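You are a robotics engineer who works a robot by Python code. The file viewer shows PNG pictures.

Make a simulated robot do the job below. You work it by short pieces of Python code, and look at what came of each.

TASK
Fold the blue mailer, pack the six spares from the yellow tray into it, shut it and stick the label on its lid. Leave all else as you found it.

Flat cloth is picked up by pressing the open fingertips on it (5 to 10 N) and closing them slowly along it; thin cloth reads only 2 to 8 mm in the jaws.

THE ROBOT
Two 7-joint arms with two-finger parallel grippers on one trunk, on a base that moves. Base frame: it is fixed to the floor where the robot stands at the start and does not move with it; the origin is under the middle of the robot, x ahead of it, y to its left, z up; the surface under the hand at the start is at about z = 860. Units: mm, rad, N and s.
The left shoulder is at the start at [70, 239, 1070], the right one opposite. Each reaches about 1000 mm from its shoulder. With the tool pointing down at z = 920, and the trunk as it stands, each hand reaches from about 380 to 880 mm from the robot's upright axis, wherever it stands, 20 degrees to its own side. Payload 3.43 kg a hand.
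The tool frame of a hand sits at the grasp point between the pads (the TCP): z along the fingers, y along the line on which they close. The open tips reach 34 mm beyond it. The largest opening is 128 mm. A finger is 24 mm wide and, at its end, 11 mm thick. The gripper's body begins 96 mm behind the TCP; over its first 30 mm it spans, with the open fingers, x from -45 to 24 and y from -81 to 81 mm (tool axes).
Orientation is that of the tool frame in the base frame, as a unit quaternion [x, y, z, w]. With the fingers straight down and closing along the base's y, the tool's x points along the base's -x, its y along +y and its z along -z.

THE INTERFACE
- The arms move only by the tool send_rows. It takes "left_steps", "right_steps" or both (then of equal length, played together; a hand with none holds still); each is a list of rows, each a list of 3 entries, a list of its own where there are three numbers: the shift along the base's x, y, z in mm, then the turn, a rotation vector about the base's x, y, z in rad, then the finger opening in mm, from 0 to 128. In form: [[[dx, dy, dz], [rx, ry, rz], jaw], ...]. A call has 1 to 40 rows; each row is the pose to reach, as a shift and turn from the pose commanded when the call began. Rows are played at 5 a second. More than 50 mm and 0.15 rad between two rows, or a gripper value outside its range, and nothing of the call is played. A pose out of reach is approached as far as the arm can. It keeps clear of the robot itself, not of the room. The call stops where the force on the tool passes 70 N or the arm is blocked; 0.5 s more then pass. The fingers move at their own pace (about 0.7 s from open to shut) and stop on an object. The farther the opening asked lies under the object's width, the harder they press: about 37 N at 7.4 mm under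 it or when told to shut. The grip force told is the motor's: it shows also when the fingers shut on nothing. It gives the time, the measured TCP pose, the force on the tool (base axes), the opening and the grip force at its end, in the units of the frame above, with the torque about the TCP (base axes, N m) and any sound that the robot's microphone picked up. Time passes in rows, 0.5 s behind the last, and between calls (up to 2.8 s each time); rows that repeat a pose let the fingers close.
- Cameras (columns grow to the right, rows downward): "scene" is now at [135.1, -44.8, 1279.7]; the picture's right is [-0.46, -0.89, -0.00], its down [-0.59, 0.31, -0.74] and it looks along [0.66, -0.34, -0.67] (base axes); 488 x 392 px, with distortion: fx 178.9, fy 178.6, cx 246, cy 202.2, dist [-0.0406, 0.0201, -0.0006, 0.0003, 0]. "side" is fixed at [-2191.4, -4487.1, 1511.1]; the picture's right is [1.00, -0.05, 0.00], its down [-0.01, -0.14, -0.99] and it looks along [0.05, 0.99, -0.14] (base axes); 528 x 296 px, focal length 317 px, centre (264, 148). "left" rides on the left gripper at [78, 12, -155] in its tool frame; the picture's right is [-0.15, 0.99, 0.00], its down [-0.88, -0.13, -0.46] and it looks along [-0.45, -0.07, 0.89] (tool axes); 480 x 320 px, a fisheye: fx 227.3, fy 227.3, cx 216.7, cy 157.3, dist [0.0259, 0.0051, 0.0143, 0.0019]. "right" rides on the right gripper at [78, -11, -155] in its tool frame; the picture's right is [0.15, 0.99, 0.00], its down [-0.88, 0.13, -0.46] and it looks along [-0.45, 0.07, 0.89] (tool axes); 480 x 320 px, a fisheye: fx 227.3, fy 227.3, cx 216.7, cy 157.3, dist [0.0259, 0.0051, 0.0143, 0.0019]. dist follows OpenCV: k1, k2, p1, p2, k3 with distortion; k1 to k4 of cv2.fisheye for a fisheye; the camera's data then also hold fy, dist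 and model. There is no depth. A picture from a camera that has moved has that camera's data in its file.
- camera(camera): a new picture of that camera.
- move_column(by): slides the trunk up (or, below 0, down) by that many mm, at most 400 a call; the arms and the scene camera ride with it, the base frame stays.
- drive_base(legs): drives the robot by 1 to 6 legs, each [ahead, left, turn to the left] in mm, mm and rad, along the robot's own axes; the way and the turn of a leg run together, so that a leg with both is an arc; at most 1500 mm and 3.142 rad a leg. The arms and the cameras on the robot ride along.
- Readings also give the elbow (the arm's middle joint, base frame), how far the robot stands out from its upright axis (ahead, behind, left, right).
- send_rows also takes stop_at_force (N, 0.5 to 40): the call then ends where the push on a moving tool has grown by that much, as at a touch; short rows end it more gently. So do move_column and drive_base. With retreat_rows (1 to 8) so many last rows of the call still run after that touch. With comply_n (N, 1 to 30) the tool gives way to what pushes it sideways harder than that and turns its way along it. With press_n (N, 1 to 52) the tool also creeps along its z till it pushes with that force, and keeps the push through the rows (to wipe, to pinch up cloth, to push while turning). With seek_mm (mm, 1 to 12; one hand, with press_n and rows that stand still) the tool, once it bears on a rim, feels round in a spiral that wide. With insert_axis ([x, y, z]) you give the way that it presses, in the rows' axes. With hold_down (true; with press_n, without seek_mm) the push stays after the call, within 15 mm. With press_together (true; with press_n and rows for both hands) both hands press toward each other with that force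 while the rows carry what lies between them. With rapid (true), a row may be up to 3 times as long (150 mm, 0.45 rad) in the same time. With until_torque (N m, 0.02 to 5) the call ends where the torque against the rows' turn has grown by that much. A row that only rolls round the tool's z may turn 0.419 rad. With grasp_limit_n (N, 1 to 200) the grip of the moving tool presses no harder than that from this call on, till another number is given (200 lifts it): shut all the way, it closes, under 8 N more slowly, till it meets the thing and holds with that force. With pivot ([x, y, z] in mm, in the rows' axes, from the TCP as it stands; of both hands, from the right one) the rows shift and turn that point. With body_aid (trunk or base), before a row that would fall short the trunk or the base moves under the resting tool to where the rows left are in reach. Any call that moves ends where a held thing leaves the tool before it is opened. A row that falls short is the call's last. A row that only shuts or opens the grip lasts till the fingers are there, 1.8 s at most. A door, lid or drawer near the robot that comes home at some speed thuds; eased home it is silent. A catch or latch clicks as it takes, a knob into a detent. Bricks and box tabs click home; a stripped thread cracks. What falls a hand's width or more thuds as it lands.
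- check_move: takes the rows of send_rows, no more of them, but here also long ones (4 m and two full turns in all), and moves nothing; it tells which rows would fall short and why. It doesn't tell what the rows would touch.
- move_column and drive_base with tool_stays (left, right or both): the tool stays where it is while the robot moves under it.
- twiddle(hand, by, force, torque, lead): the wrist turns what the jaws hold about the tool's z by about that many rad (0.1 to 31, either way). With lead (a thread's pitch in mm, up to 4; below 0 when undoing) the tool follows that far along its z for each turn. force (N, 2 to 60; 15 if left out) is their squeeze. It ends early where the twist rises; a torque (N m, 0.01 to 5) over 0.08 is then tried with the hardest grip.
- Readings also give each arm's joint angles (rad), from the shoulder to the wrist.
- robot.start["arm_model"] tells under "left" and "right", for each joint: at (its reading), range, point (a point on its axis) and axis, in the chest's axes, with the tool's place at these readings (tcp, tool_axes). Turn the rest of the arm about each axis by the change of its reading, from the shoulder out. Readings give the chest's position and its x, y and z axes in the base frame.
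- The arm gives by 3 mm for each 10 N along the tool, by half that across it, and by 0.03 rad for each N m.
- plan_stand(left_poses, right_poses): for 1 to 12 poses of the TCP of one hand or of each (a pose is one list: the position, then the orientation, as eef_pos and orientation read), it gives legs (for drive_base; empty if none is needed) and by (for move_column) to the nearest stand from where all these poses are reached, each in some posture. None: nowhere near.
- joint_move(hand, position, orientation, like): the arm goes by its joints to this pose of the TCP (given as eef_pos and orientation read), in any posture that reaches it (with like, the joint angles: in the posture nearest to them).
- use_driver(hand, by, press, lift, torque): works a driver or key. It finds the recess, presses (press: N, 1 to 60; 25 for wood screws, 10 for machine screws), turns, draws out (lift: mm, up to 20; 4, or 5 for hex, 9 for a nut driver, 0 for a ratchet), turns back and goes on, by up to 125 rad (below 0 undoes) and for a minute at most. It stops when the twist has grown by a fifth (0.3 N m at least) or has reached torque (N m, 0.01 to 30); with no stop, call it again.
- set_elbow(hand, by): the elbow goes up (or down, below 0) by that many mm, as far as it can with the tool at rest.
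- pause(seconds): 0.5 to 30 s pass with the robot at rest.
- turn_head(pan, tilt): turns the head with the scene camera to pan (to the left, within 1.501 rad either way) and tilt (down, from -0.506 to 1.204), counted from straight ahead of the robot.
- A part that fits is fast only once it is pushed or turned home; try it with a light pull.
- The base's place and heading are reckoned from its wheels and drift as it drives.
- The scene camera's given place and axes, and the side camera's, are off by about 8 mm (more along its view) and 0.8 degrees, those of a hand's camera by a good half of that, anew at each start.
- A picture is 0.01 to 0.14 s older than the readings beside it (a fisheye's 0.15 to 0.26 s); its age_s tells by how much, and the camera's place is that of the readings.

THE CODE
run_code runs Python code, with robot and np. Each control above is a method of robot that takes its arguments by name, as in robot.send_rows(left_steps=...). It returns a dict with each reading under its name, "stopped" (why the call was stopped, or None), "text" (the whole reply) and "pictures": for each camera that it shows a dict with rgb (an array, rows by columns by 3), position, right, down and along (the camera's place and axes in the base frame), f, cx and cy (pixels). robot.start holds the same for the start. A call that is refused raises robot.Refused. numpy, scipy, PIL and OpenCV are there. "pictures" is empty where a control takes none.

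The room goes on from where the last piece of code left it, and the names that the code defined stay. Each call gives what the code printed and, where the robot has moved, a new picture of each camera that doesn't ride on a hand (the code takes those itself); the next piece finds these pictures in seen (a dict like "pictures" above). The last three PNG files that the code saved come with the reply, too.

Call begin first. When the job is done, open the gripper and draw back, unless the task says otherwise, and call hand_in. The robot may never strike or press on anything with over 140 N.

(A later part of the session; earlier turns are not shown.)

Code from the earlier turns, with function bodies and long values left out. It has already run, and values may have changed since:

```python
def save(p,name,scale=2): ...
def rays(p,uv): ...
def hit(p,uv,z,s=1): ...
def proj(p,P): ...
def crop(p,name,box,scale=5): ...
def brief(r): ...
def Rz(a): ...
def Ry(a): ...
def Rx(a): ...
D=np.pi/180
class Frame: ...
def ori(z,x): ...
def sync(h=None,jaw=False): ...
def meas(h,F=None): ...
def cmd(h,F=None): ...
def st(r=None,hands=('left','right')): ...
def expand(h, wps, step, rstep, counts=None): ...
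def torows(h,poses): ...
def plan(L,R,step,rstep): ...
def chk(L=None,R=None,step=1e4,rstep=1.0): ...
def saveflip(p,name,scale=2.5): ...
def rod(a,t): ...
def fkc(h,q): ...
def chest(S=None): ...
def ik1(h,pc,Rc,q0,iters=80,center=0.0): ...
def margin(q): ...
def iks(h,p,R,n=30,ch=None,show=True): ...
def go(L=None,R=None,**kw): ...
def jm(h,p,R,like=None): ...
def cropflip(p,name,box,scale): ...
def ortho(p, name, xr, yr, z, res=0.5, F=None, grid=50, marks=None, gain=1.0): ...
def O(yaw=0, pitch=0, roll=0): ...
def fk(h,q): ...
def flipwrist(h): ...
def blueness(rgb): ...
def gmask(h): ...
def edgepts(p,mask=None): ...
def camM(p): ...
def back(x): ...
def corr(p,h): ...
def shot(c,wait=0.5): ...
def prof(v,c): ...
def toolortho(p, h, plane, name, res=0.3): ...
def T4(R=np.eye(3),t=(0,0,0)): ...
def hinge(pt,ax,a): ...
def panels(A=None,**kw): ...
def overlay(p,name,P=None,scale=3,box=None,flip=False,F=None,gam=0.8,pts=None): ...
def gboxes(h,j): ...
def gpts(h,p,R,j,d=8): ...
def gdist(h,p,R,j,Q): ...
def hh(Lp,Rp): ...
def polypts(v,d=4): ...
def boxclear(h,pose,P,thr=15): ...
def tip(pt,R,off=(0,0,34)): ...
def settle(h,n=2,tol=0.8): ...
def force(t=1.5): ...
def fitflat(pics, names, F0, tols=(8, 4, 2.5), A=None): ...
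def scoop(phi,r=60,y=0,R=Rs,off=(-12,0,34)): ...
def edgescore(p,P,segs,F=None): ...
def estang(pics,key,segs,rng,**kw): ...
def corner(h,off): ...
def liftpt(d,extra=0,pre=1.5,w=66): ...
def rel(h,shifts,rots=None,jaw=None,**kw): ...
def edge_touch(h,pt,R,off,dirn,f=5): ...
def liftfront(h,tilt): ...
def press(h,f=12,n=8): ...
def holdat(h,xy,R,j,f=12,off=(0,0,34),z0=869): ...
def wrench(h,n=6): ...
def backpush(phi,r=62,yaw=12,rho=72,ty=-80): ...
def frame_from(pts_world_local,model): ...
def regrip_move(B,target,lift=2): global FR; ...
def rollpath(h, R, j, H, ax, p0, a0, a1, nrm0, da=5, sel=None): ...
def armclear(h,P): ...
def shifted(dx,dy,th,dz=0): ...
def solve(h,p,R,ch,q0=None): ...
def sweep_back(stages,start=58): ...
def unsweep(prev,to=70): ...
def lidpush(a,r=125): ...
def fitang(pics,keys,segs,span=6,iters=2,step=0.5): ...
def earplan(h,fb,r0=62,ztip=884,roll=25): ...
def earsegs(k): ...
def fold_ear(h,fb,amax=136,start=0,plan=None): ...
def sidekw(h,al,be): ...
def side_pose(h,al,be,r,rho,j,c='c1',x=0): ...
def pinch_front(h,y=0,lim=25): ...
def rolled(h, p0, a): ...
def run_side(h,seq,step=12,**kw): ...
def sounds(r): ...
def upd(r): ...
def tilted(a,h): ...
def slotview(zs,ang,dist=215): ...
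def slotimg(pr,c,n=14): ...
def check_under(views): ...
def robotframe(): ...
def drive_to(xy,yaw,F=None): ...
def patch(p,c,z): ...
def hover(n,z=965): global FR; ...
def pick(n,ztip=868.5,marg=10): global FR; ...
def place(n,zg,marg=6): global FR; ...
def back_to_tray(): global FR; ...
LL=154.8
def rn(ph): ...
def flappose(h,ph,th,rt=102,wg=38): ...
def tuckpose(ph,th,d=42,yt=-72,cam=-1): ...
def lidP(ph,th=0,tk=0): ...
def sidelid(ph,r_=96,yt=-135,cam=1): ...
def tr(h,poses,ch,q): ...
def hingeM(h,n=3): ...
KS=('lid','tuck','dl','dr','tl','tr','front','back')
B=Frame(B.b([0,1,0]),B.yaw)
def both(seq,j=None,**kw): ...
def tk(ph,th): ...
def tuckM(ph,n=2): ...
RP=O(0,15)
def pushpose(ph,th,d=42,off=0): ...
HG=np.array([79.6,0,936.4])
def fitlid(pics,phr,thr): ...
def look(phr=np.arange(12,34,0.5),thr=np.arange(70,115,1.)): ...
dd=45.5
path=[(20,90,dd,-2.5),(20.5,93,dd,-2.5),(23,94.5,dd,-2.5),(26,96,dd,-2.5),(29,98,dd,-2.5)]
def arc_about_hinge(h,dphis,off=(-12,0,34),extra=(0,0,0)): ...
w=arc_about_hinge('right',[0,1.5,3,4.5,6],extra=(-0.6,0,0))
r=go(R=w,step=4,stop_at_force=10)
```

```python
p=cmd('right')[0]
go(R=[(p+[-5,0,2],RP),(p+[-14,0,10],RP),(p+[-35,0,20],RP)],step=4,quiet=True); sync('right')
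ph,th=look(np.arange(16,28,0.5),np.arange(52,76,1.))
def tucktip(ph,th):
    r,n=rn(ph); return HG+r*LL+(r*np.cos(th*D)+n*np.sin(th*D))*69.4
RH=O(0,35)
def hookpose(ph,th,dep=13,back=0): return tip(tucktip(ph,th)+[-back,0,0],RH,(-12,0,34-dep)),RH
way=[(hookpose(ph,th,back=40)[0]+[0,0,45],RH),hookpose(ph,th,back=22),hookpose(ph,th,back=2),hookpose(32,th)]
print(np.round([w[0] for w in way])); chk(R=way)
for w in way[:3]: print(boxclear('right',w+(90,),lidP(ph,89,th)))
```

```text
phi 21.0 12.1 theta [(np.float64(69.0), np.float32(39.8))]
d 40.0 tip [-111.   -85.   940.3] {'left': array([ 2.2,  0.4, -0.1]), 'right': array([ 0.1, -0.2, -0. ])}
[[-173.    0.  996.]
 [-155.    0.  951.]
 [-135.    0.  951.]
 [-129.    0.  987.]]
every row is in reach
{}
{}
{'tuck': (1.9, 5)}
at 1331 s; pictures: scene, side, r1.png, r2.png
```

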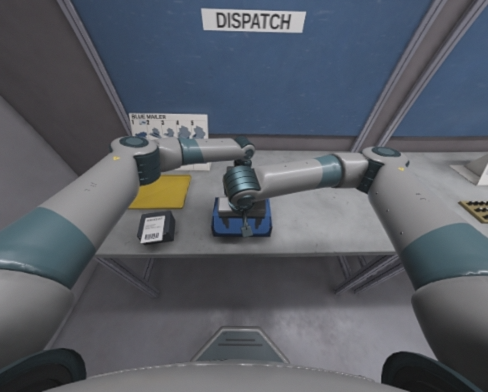

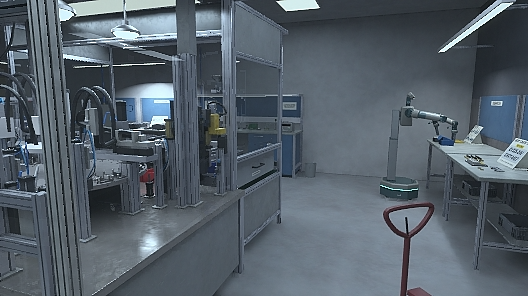

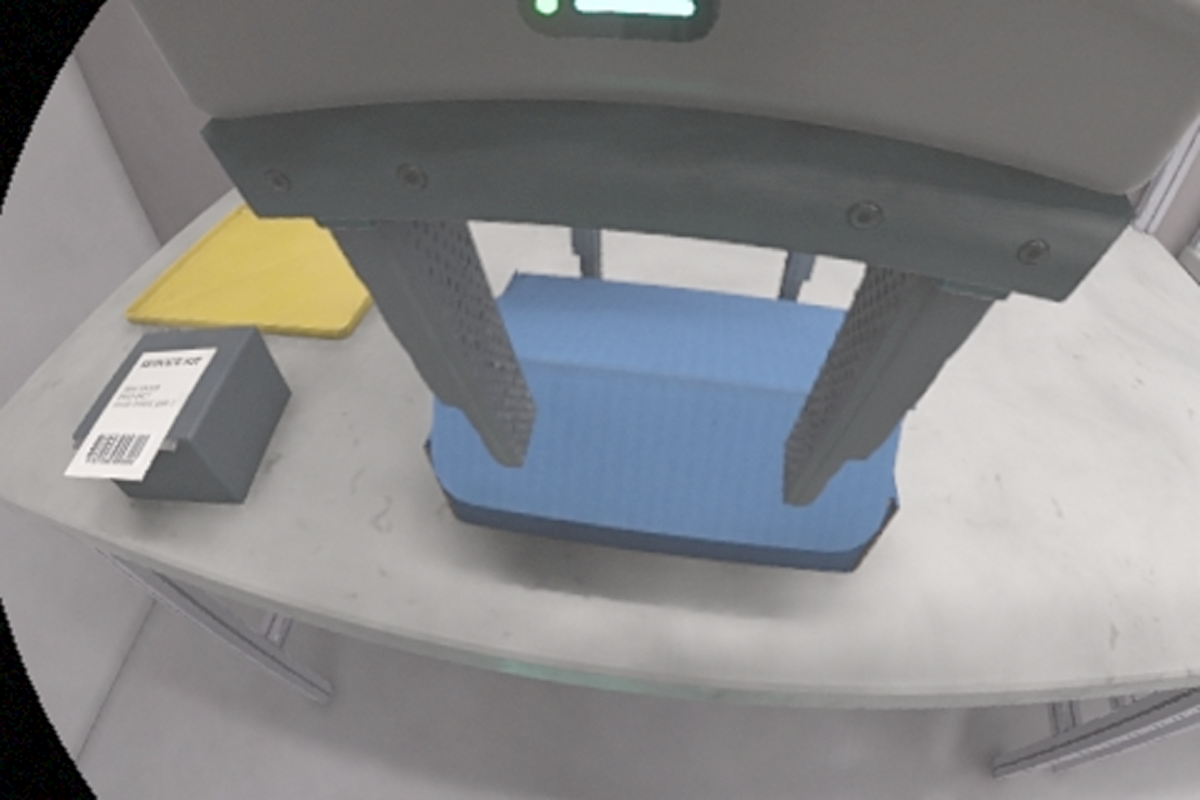

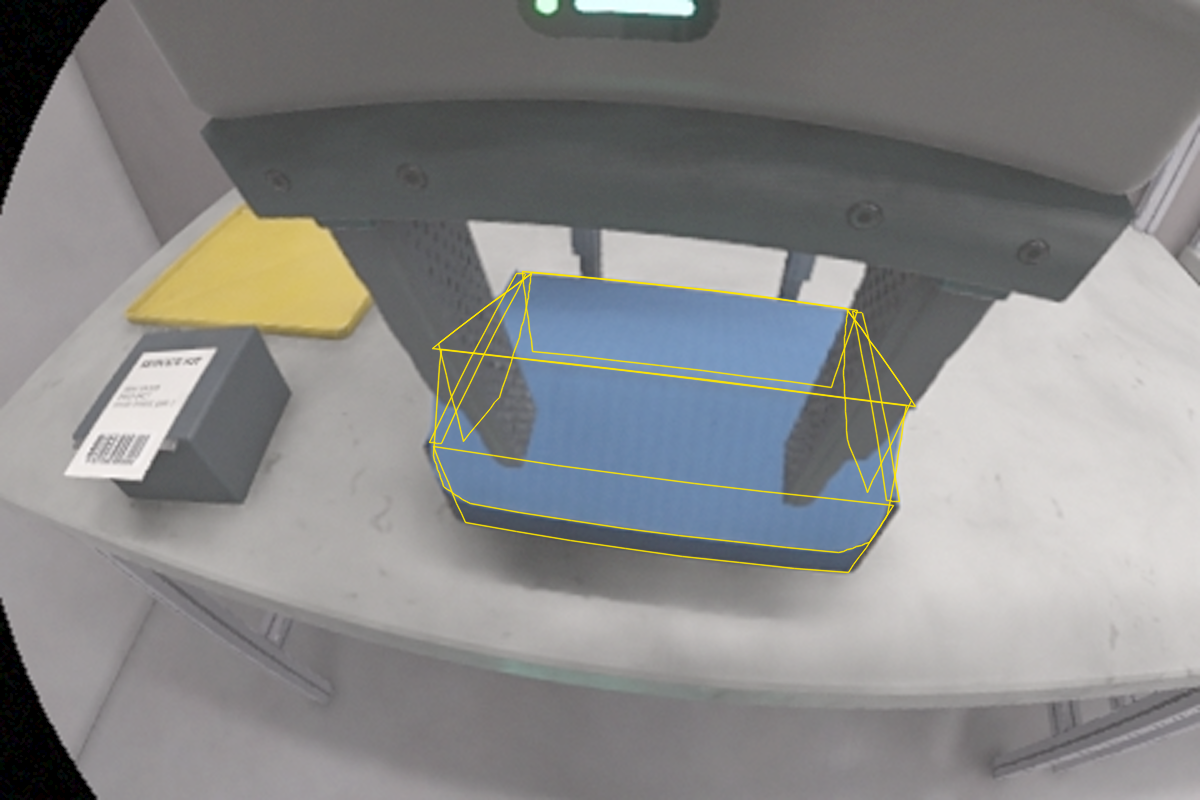

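```python
go(R=way[:2],step=20,quiet=True); settle('right',2)
r=go(R=[way[2]]+[hookpose(a,69) for a in (22,24,26,28,30,32)],step=5,stop_at_force=5); st(r,['left'])
ph,th=look(np.arange(18,40,0.5),np.arange(52,86,1.))
```

```text
t=1337.5 stop=None
 right: p=[-130.2   -1.3  988.6] cmd=[-129.   -0.  987.] z=[ 0.57 -0.   -0.82] x=[-0.82 -0.   -0.57] T=[-0.02  0.01  0.03] F=[ 0.1  0.  -0.1] gap=90.0 g=0.0 elb=[-121.3 -291.5 1272.3]
t=1337.5 stop=None
 left: p=[ 93.    1.5 943.4] cmd=[ 93.5  -0.  944. ] z=[-0.  0. -1.] x=[-1. -0.  0.] T=[ 0.01 -0.07  0.06] F=[ 1.3 -0.   0.1] gap=127.7 g=0.0 elb=[-113.8  258.5 1270.8]
phi 32.5 25.0 theta [(np.float64(72.0), np.float32(7.9)), (np.float64(70.0), np.float32(7.9)), (np.float64(80.0), np.float32(1.4))]
d 71.9 tip [-104.1  -85.   975.4] {'left': array([ 1.2, -0.1,  0.1]), 'right': array([-0.2, -0. ,  0.1])}
at 1339 s; pictures: scene, side, r1.png, r2.png
```

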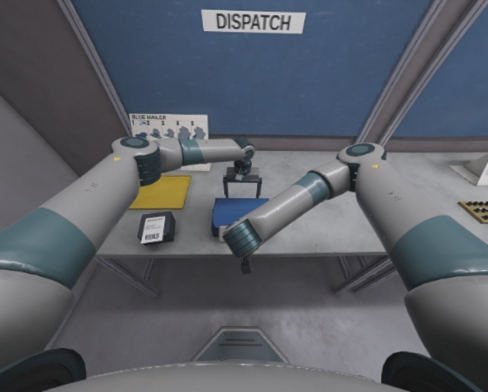

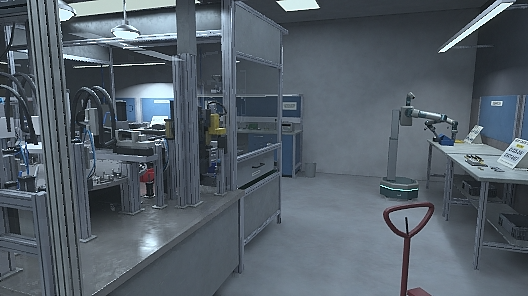

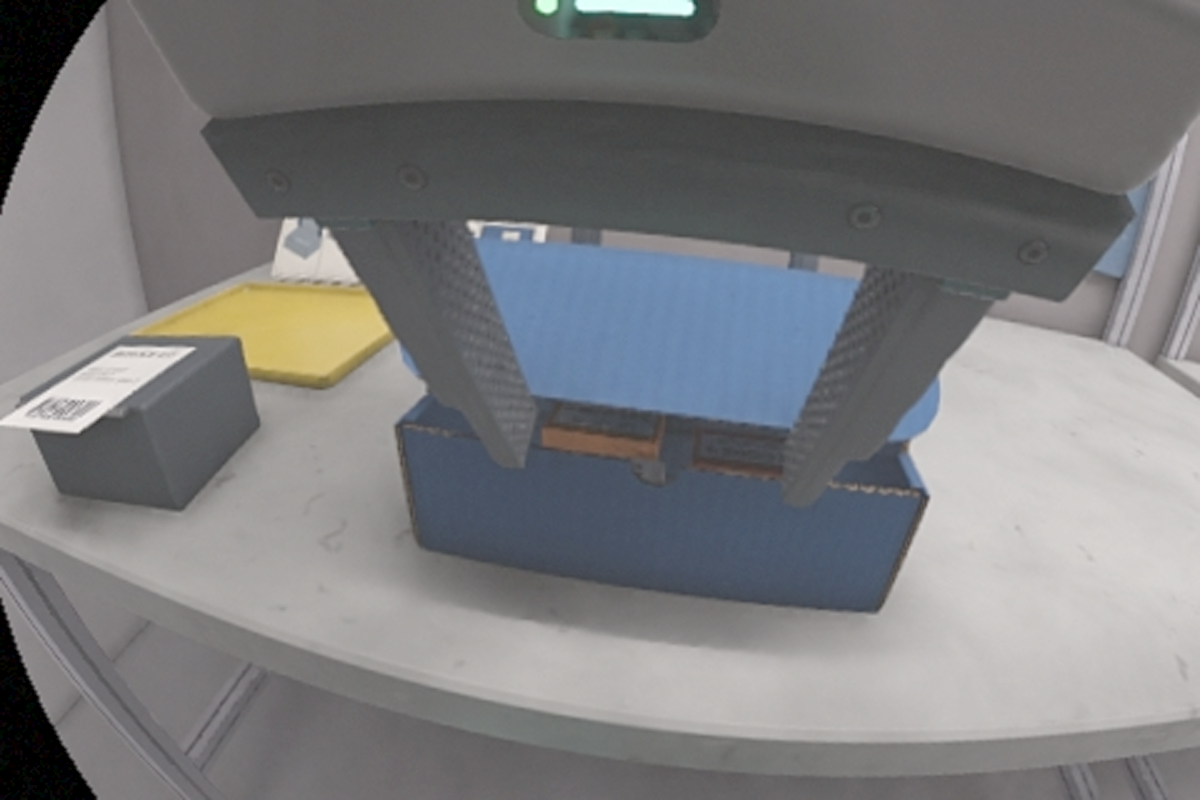

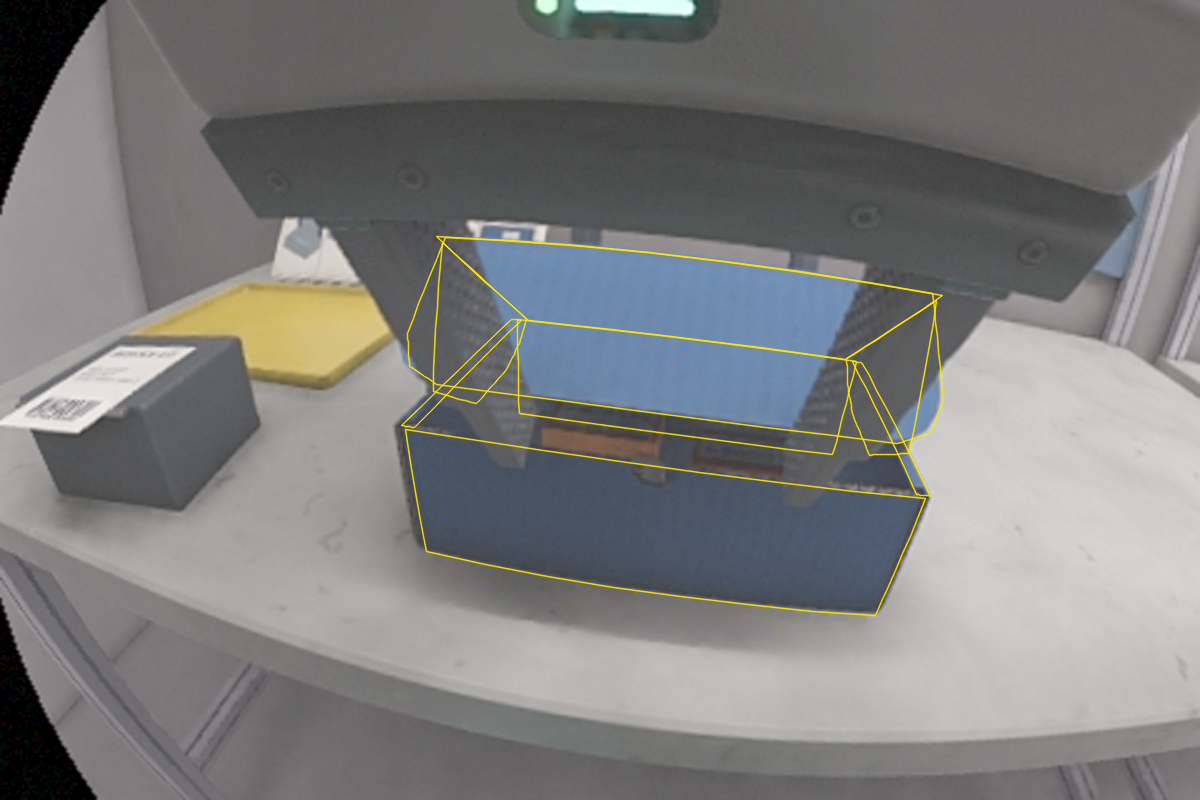

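```python
RL=O(0,0,-30)
def lidpress(ph,x=5,y=50,up=0): return tip([x,y,HG[2]+(HG[0]-x)*np.tan(ph*D)+1.4/np.cos(ph*D)+up],RL,(12,11,34)),RL
RV=O(0,4)
def face(x,z=941.5): return tip([x,0,z],RV,(-12,0,34)),RV
print('hh',hh(lidpress(33,up=8)+(0,),face(-71)+(90,)),hh(lidpress(14)+(0,),face(-71)+(90,)),boxclear('right',face(-71)+(90,),lidP(30,89,106)))
go(R=[(cmd('right')[0]+[-10,0,-4],RH),face(-125,950),face(-112)],step=10,quiet=True); settle('right',2)
way=[([103,0,944],O(0),128),([110,20,1030],O(0),128),(lidpress(33,up=45)[0],RL,0),lidpress(33,up=8)+(0,)]
chk(L=way+[lidpress(10)]); go(L=way,step=25); settle('left',2)
ph,th=look(np.arange(24,40,0.5),np.arange(60,86,1.))
```

```text
hh 41.65210154430436 50.743392722055496 {'front': (4.1, 5), 'tuck': (0.5, 5)}
every row is in reach
t=1345.5 stop=None
 left: p=[  14.1   59.8 1029.3] cmd=[  17.    57.5 1029.5] z=[-0.   -0.5  -0.87] x=[-1.   -0.    0.01] T=[ 0.03 -0.01 -0.03] F=[-0.1 -0.3 -0.1] gap=97.4 g=0.0 elb=[-173.2  460.1 1268.2]
phi 33.0 0.7 theta [(np.float64(85.0), np.float32(1.4)), (np.float64(74.0), np.float32(1.2)), (np.float64(60.0), np.float32(1.0))]
d 98.6 tip [-92.6 -85.  966. ] {'left': array([ 0.2, -0.1, -0. ]), 'right': array([-0.1, -0. ,  0. ])}
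at 1350 s; pictures: scene, side, r1.png, r2.png
```

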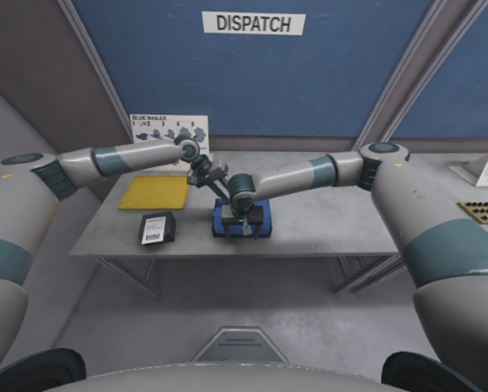

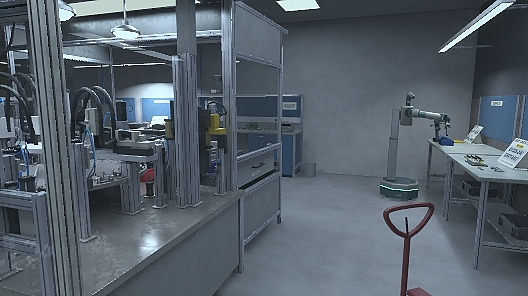

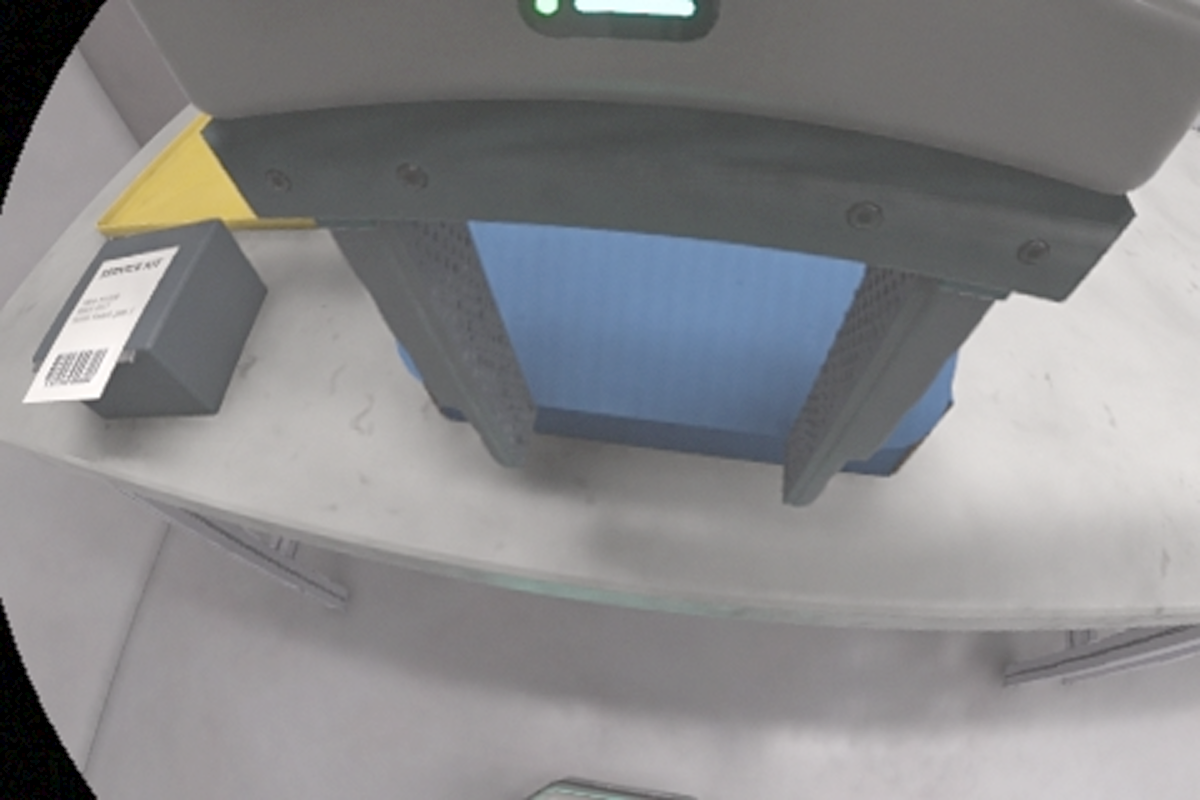

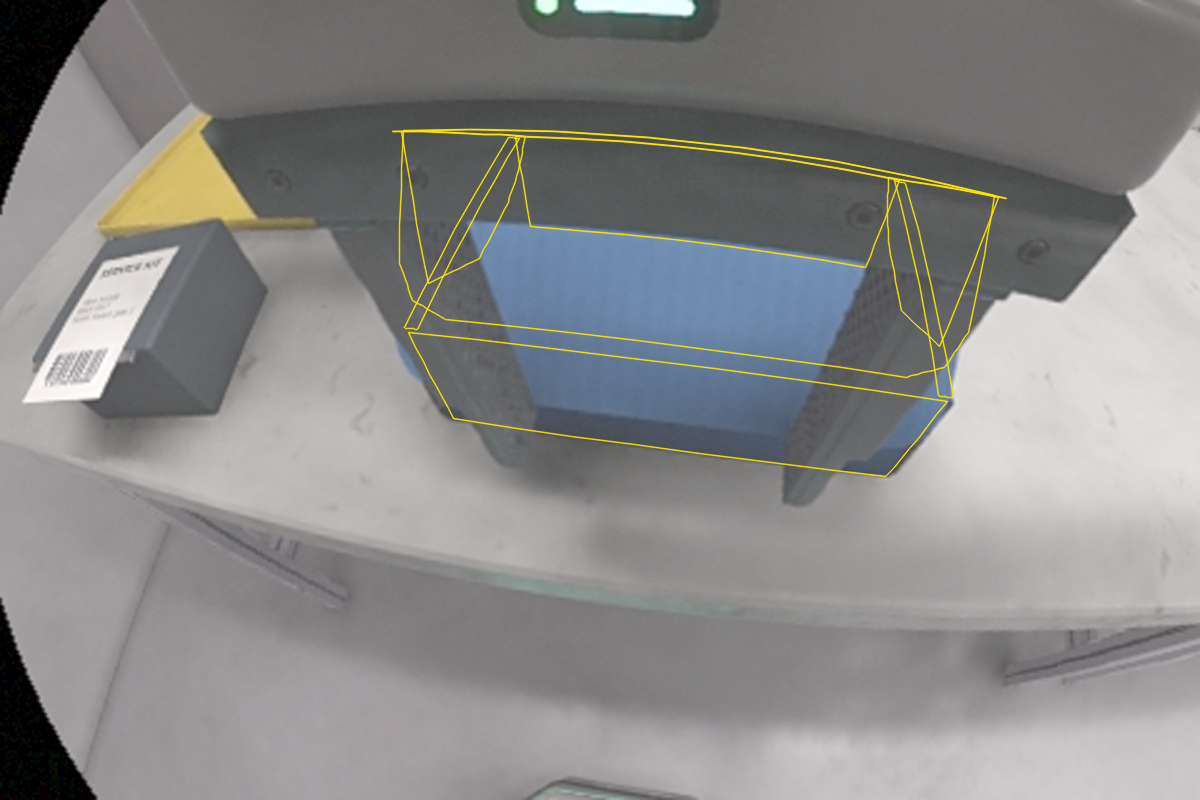

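```python
force(1.5); st()
pl=shot('left'); pr=shot('right')
s=[(float(a),round(float(edgescore(pl,lidP(a,89,70),[('lid',1,2),('lid',2,3)])),1),round(float(edgescore(pr,lidP(a,89,70),[('tuck',3,4)])),1)) for a in np.arange(18,36,1.)]; print(s)
ph=max(s,key=lambda x:x[2])[0]
overlay(pl,'r1.png',{k:v for k,v in lidP(ph,89,70).items() if k in KS},scale=2.5,gam=0.6,flip=True)
```

```text
t=1352.9 stop=None
 left: p=[  16.7   58.8 1030.3] cmd=[  17.    57.5 1029.5] z=[-0.01 -0.51 -0.86] x=[-1.   -0.    0.01] T=[-0.01  0.01  0.02] F=[-0.1 -0.4  1. ] gap=0.0 g=16.9 elb=[-174.5  457.1 1265.3]
 right: p=[-125.2    0.5  976. ] cmd=[-126.3   -0.   974.6] z=[ 0.07 -0.   -1.  ] x=[-1.    0.   -0.07] T=[ 0.    0.   -0.04] F=[-0.7 -0.1  0.1] gap=90.0 g=0.0 elb=[-125.1 -329.2 1280.4]
[(18.0, 13.0, 2.0), (19.0, 14.0, 1.8), (20.0, 13.7, 2.1), (21.0, 12.3, 7.9), (22.0, 9.2, 16.0), (23.0, 6.2, 4.5), (24.0, 5.2, 1.4), (25.0, 3.9, 2.1), (26.0, 2.9, 2.3), (27.0, 2.1, 2.2), (28.0, 2.2, 2.7), (29.0, 2.0, 2.4), (30.0, 2.2, 2.5), (31.0, 2.0, 2.3), (32.0, 2.3, 3.3), (33.0, 2.3, 3.2), (34.0, 2.4, 5.1), (35.0, 2.3, 5.1)]
at 1354 s; pictures: scene, side, r1.png
```

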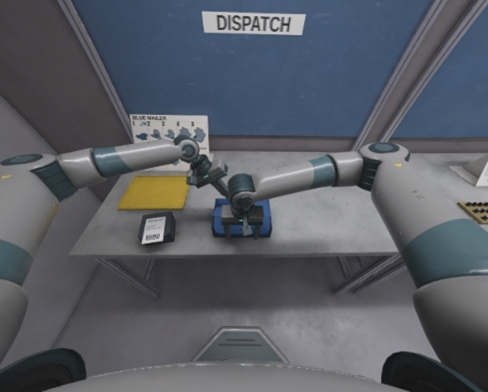

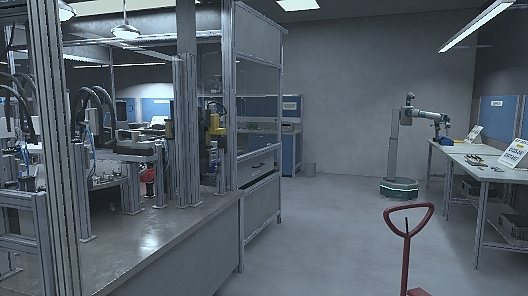

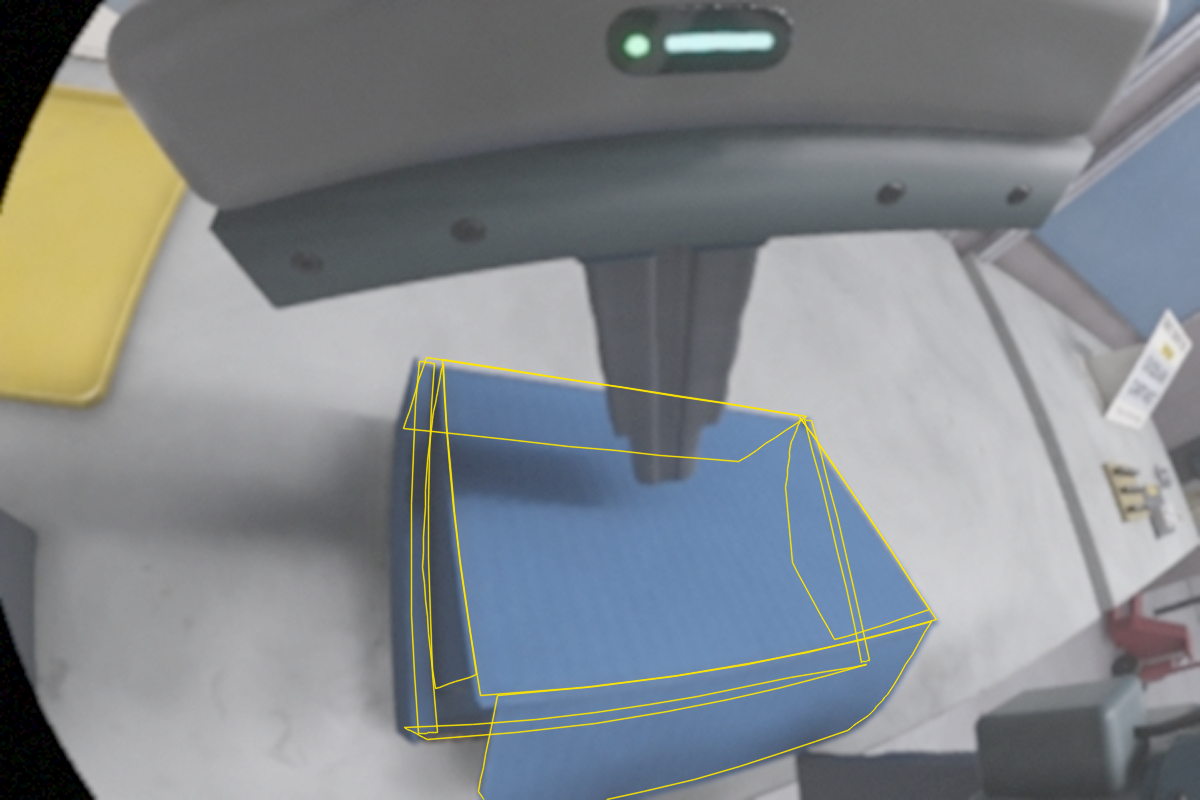

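```python
go(R=[face(-135,945),hookpose(22,70,back=22)],step=15,quiet=True); settle('right',2)
r=go(R=[hookpose(22,70,back=2)]+[hookpose(a,70) for a in (23,25,27,29,31,32)],step=5,stop_at_force=5); st(r,['left'])
pr=shot('right'); pl=shot('left')
from scipy.optimize import minimize
def fitbox(views,ph0,th0,free=(1,1,1,1,1)):
    def F_(v): return Frame(B.b([v[0],v[1],0]),B.yaw+v[2]*D/2)
    def cost(v):
        P=lidP(ph0+v[3]/2,89,th0+v[4]); return -sum(edgescore(p,P,segs,F_(v)) for p,segs in views)
    best=None; rs=np.random.RandomState(1)
    for i in range(12):
        v0=rs.randn(5)*1.5*(i>0); r=minimize(cost,v0,method='Nelder-Mead',options=dict(initial_simplex=v0+np.vstack([np.zeros(5),np.eye(5)]),maxfev=250))
        if best is None or r.fun<best.fun: best=r
    v=best.x; print('shift %.1f %.1f yaw %.2f phi %.1f th %.1f score %.1f'%(v[0],v[1],v[2]/2,ph0+v[3]/2,th0+v[4],-best.fun)); return F_(v),ph0+v[3]/2,th0+v[4]
Bn,ph,th=fitbox([(pr,[('front',1,2),('front',3,0),('tuck',3,4),('lid',1,2)]),(pl,[('lid',3,0),('lid',0,1),('lid',2,3),('lid',1,2),('tuck',3,4)])],32.3,71)
overlay(pr,'r1.png',{k:v for k,v in lidP(ph,89,th).items() if k in KS},scale=2.5,gam=0.6,flip=True,F=Bn)
overlay(pl,'r2.png',{k:v for k,v in lidP(ph,89,th).items() if k in KS},scale=2.5,gam=0.6,flip=True,F=Bn)
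```

```text
t=1361.2 stop=None
 right: p=[-128.    -0.7  987. ] cmd=[-128.2    0.   986. ] z=[ 0.58 -0.   -0.82] x=[-0.82 -0.   -0.58] T=[-0.03  0.05  0.  ] F=[-0.3  0.6 -0.9] gap=90.0 g=0.1 elb=[-124.4 -290.8 1274.1]
t=1361.2 stop=None
 left: p=[  16.7   58.9 1030.3] cmd=[  17.    57.5 1029.5] z=[-0.01 -0.51 -0.86] x=[-1.   -0.    0.01] T=[0.02 0.04 0.01] F=[-0.3 -0.3 -0.4] gap=0.0 g=16.7 elb=[-173.8  457.2 1267.9]
shift -2.6 1.3 yaw -0.70 phi 32.5 th 70.7 score 45.0
at 1362 s; pictures: scene, side, r1.png, r2.png
```

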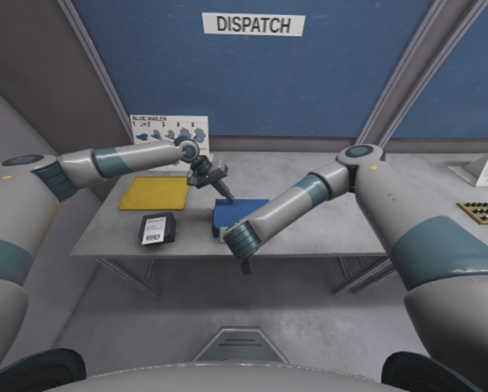

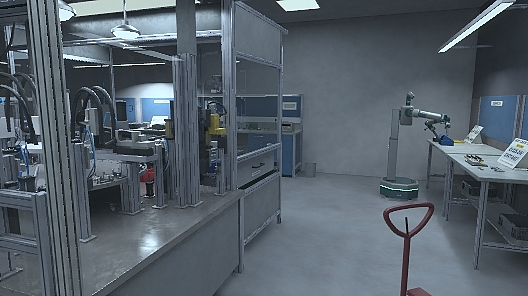

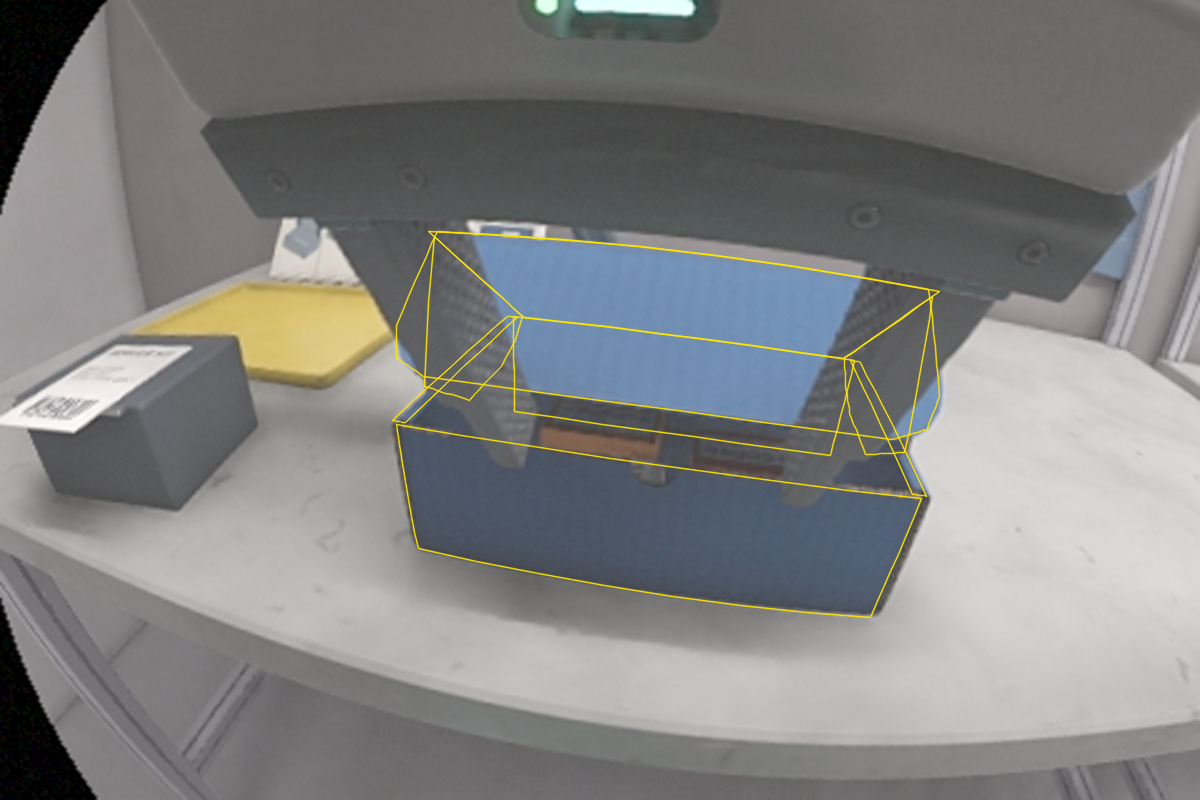

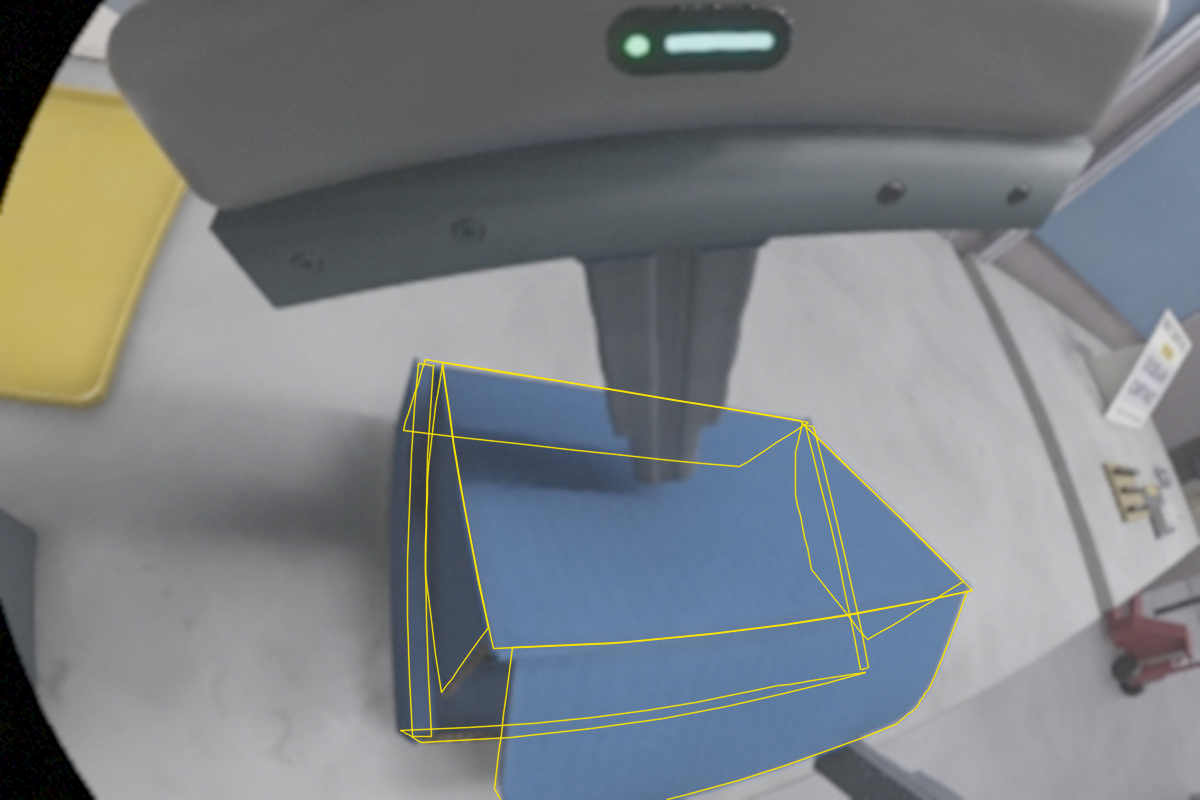

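```python
B=Frame(B.b([-1.5,0.5,0]),B.yaw-0.3*D); FR=B
go(R=[(cmd('right')[0]+[-10,0,-4],RH),face(-125,950),face(-112)],step=10,quiet=True); settle('right',2)
r=go(R=[face(-72)],step=4,stop_at_force=6); settle('right',2); st(r,['left'])
print(corner('right',(-12,0,34)),force(1))
pr=shot('right'); pl=shot('left')
Bn,ph,th=fitbox([(pr,[('front',1,2),('front',3,0),('tuck',3,4)]),(pl,[('lid',3,0),('lid',0,1),('lid',2,3),('lid',1,2),('tuck',3,4),('tuck',6,7)])],32.5,105)
print(lidP(ph,89,th)['tuck'][3])
overlay(pr,'r1.png',None,scale=2.5,gam=0.6,flip=True,F=Bn)
overlay(pl,'r2.png',None,scale=2.5,gam=0.6,flip=True,F=Bn)
overlay(pl,'r3.png',{k:v for k,v in lidP(ph,89,th).items() if k in KS},scale=2.5,gam=0.6,flip=True,F=Bn)
```

```text
t=1368.0 stop=None
 right: p=[-86.   -0.9 971.9] cmd=[-86.3   0.  974.6] z=[ 0.07  0.   -1.  ] x=[-1.   -0.01 -0.07] T=[-0.07  0.01  0.08] F=[-5.7 -0.7 -2. ] gap=90.0 g=0.0 elb=[-125.  -330.9 1283.2]
t=1368.0 stop=None
 left: p=[  20.    57.8 1031.9] cmd=[  18.2   57.1 1029.5] z=[-0.   -0.51 -0.86] x=[-1.   -0.01  0.01] T=[-0.03 -0.07  0.02] F=[3.2 0.5 4.8] gap=0.0 g=17.0 elb=[-173.9  455.9 1265.5]
[-72.1   0.2 941.4] {'left': array([3.3, 0.3, 4.2]), 'right': array([-3.9, -0.4, -2.4])}
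shift -0.1 0.5 yaw 0.48 phi 39.7 th 98.5 score 40.8
[-75. -85. 976.]
at 1370 s; pictures: scene, side, r1.png, r2.png, r3.png
```

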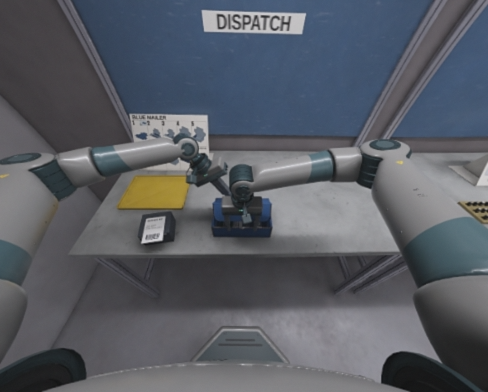

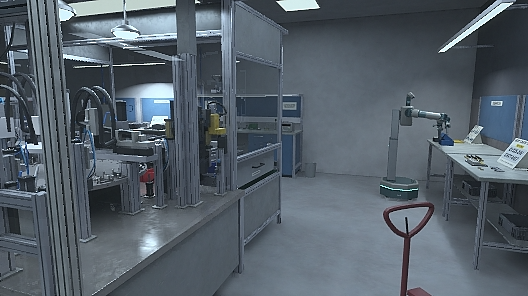

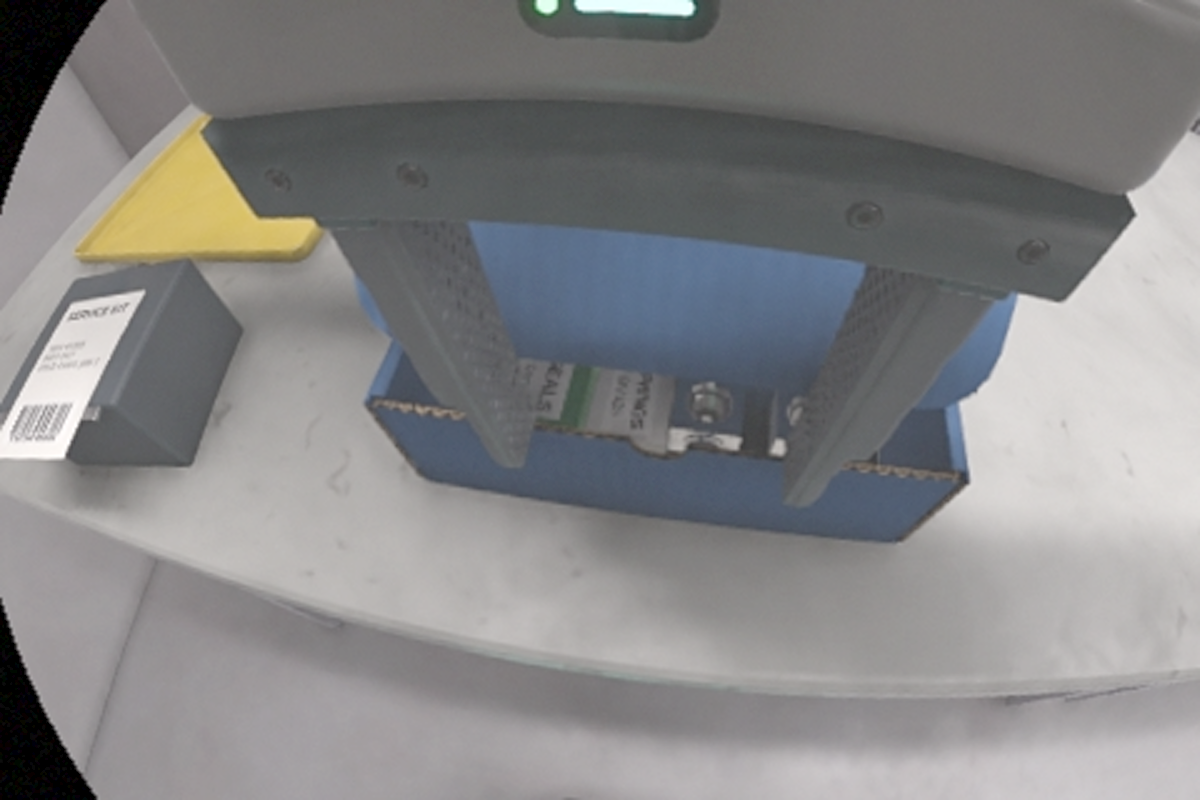

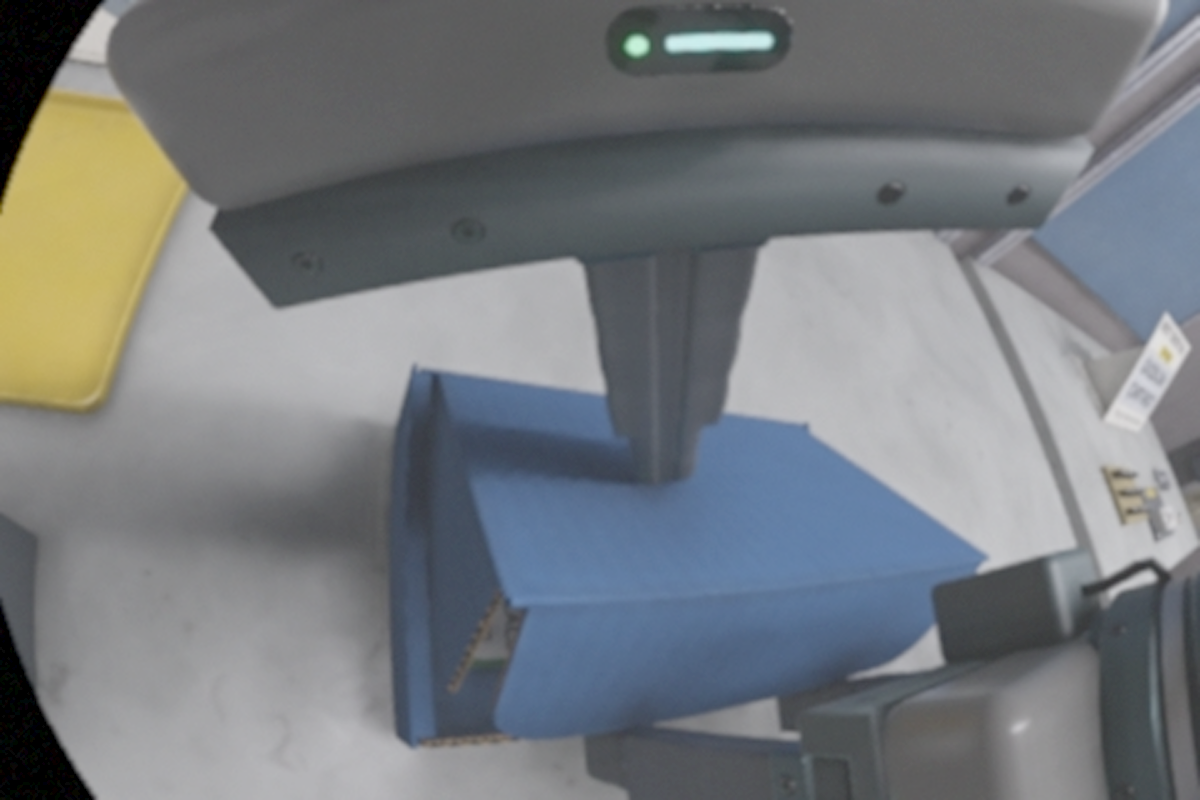

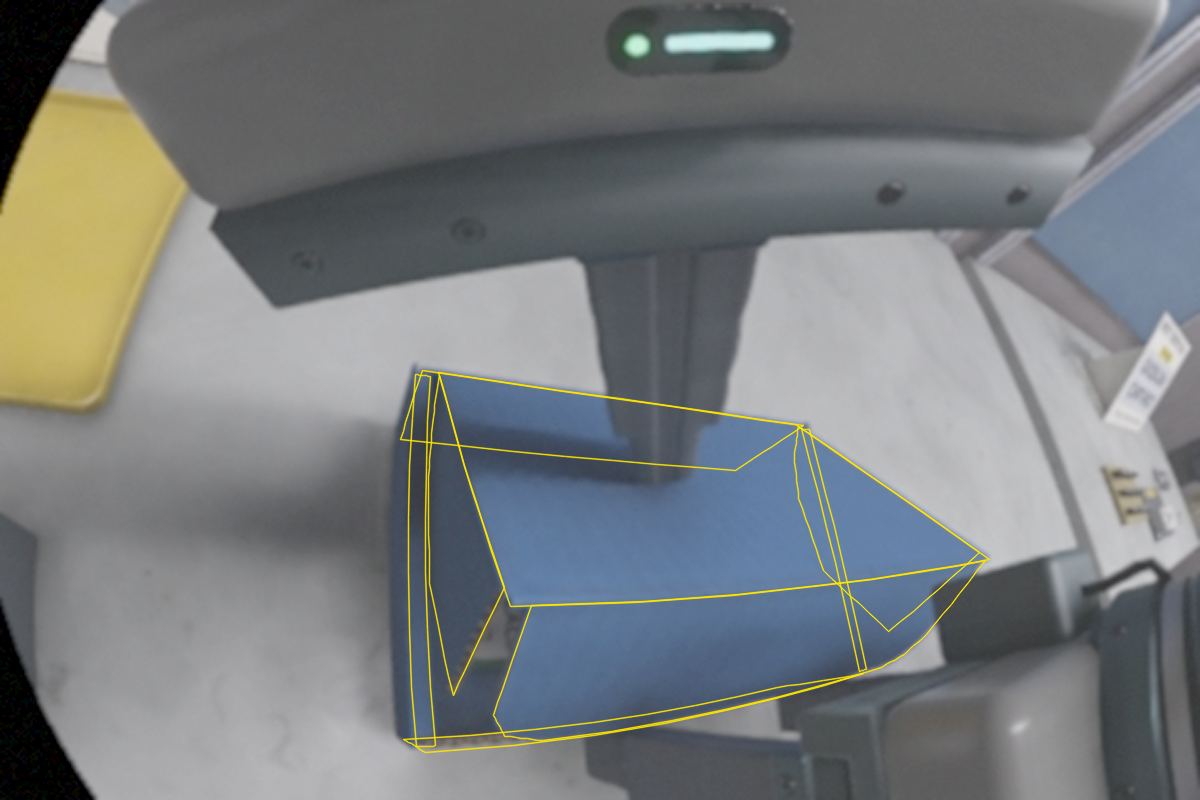

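```python
OFFL=(12,11,34); print(corner('left',OFFL))
pL,RLc,_=cmd('left'); c0=pL+RLc@np.array(OFFL,float); ph0=np.arctan2(c0[2]-HG[2],HG[0]-c0[0])/D; r0=np.linalg.norm((c0-HG)[[0,2]]); print(ph0,r0)
def lp(ph,rr=None): return tip(HG+rn(ph)[0]*(rr or r0)+[0,c0[1],0],RL,OFFL),RL
print(hh(lp(18)+(0,),face(-72)+(90,))); chk(L=[lp(a) for a in (30,24,18)])
for a in (34,30,26,21):
    r=go(L=[lp(x) for x in (a+2,a)],step=2,stop_at_force=10); st(r,['right'])
    if r['stopped']: break
pr=shot('right'); pl=shot('left')
overlay(pr,'r1.png',None,scale=2.5,gam=0.6,flip=True)
overlay(pl,'r2.png',None,scale=2.5,gam=0.6,flip=True)
```

```text
[  8.   49.9 997.1]
38.38621814119196 93.58925682166804
37.51142161989739
every row is in reach
t=1371.7 stop=None
 left: p=[  14.6   58.8 1026.2] cmd=[  14.    57.  1023.7] z=[ 0.   -0.5  -0.87] x=[-1. -0.  0.] T=[ 0.01  0.   -0.01] F=[2.5 1.3 4.9] gap=0.0 g=16.6 elb=[-175.4  456.4 1263.4]
t=1371.7 stop=None
 right: p=[-86.9   1.4 974.6] cmd=[-86.3   0.  974.6] z=[ 0.07 -0.   -1.  ] x=[-1.   -0.01 -0.07] T=[-0.05  0.05  0.03] F=[-3.   0.1 -2.3] gap=90.0 g=0.0 elb=[-123.2 -330.8 1284.9]
t=1372.9 stop=None
 left: p=[   9.9   59.1 1021.2] cmd=[  10.5   57.  1018.1] z=[-0.   -0.5  -0.87] x=[-1.   -0.    0.01] T=[0.04 0.02 0.02] F=[0.7 1.8 4.1] gap=0.0 g=17.2 elb=[-177.1  460.6 1257.1]
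t=1372.9 stop=None
 right: p=[-86.6   1.5 974.7] cmd=[-86.3   0.  974.6] z=[ 0.07 -0.   -1.  ] x=[-1.   -0.01 -0.07] T=[-0.09  0.09  0.16] F=[-2.8  0.6 -1.1] gap=90.0 g=0.2 elb=[-123.2 -330.8 1284.9]
t=1374.7 stop=None
 left: p=[   7.3   57.2 1012.2] cmd=[   7.5   57.  1012.4] z=[-0.   -0.5  -0.87] x=[-1. -0.  0.] T=[-0.    0.03 -0.02] F=[-0.9  0.9  0.7] gap=0.0 g=17.2 elb=[-174.4  458.7 1255.3]
t=1374.7 stop=None
 right: p=[-86.    1.1 975.7] cmd=[-86.3   0.  974.6] z=[ 0.07  0.   -1.  ] x=[-1.   -0.   -0.07] T=[0.   0.08 0.07] F=[-2.5  0.9  1.2] gap=90.0 g=0.0 elb=[-125.9 -330.  1287.2]
t=1376.2 stop=None
 left: p=[   4.1   55.1 1004.9] cmd=[   4.2   57.  1004.9] z=[-0.   -0.5  -0.87] x=[-1. -0.  0.] T=[ 0.02 -0.03  0.02] F=[0.7 0.4 1.2] gap=0.0 g=17.0 elb=[-179.7  459.1 1252.7]
t=1376.2 stop=None
 right: p=[-86.1   1.  975.6] cmd=[-86.3   0.  974.6] z=[ 0.07  0.   -1.  ] x=[-1.   -0.01 -0.07] T=[-0.02  0.04  0.11] F=[-2.  -0.5 -0.5] gap=90.0 g=0.1 elb=[-125.9 -330.  1287.2]
at 1377 s; pictures: scene, side, r1.png, r2.png
```

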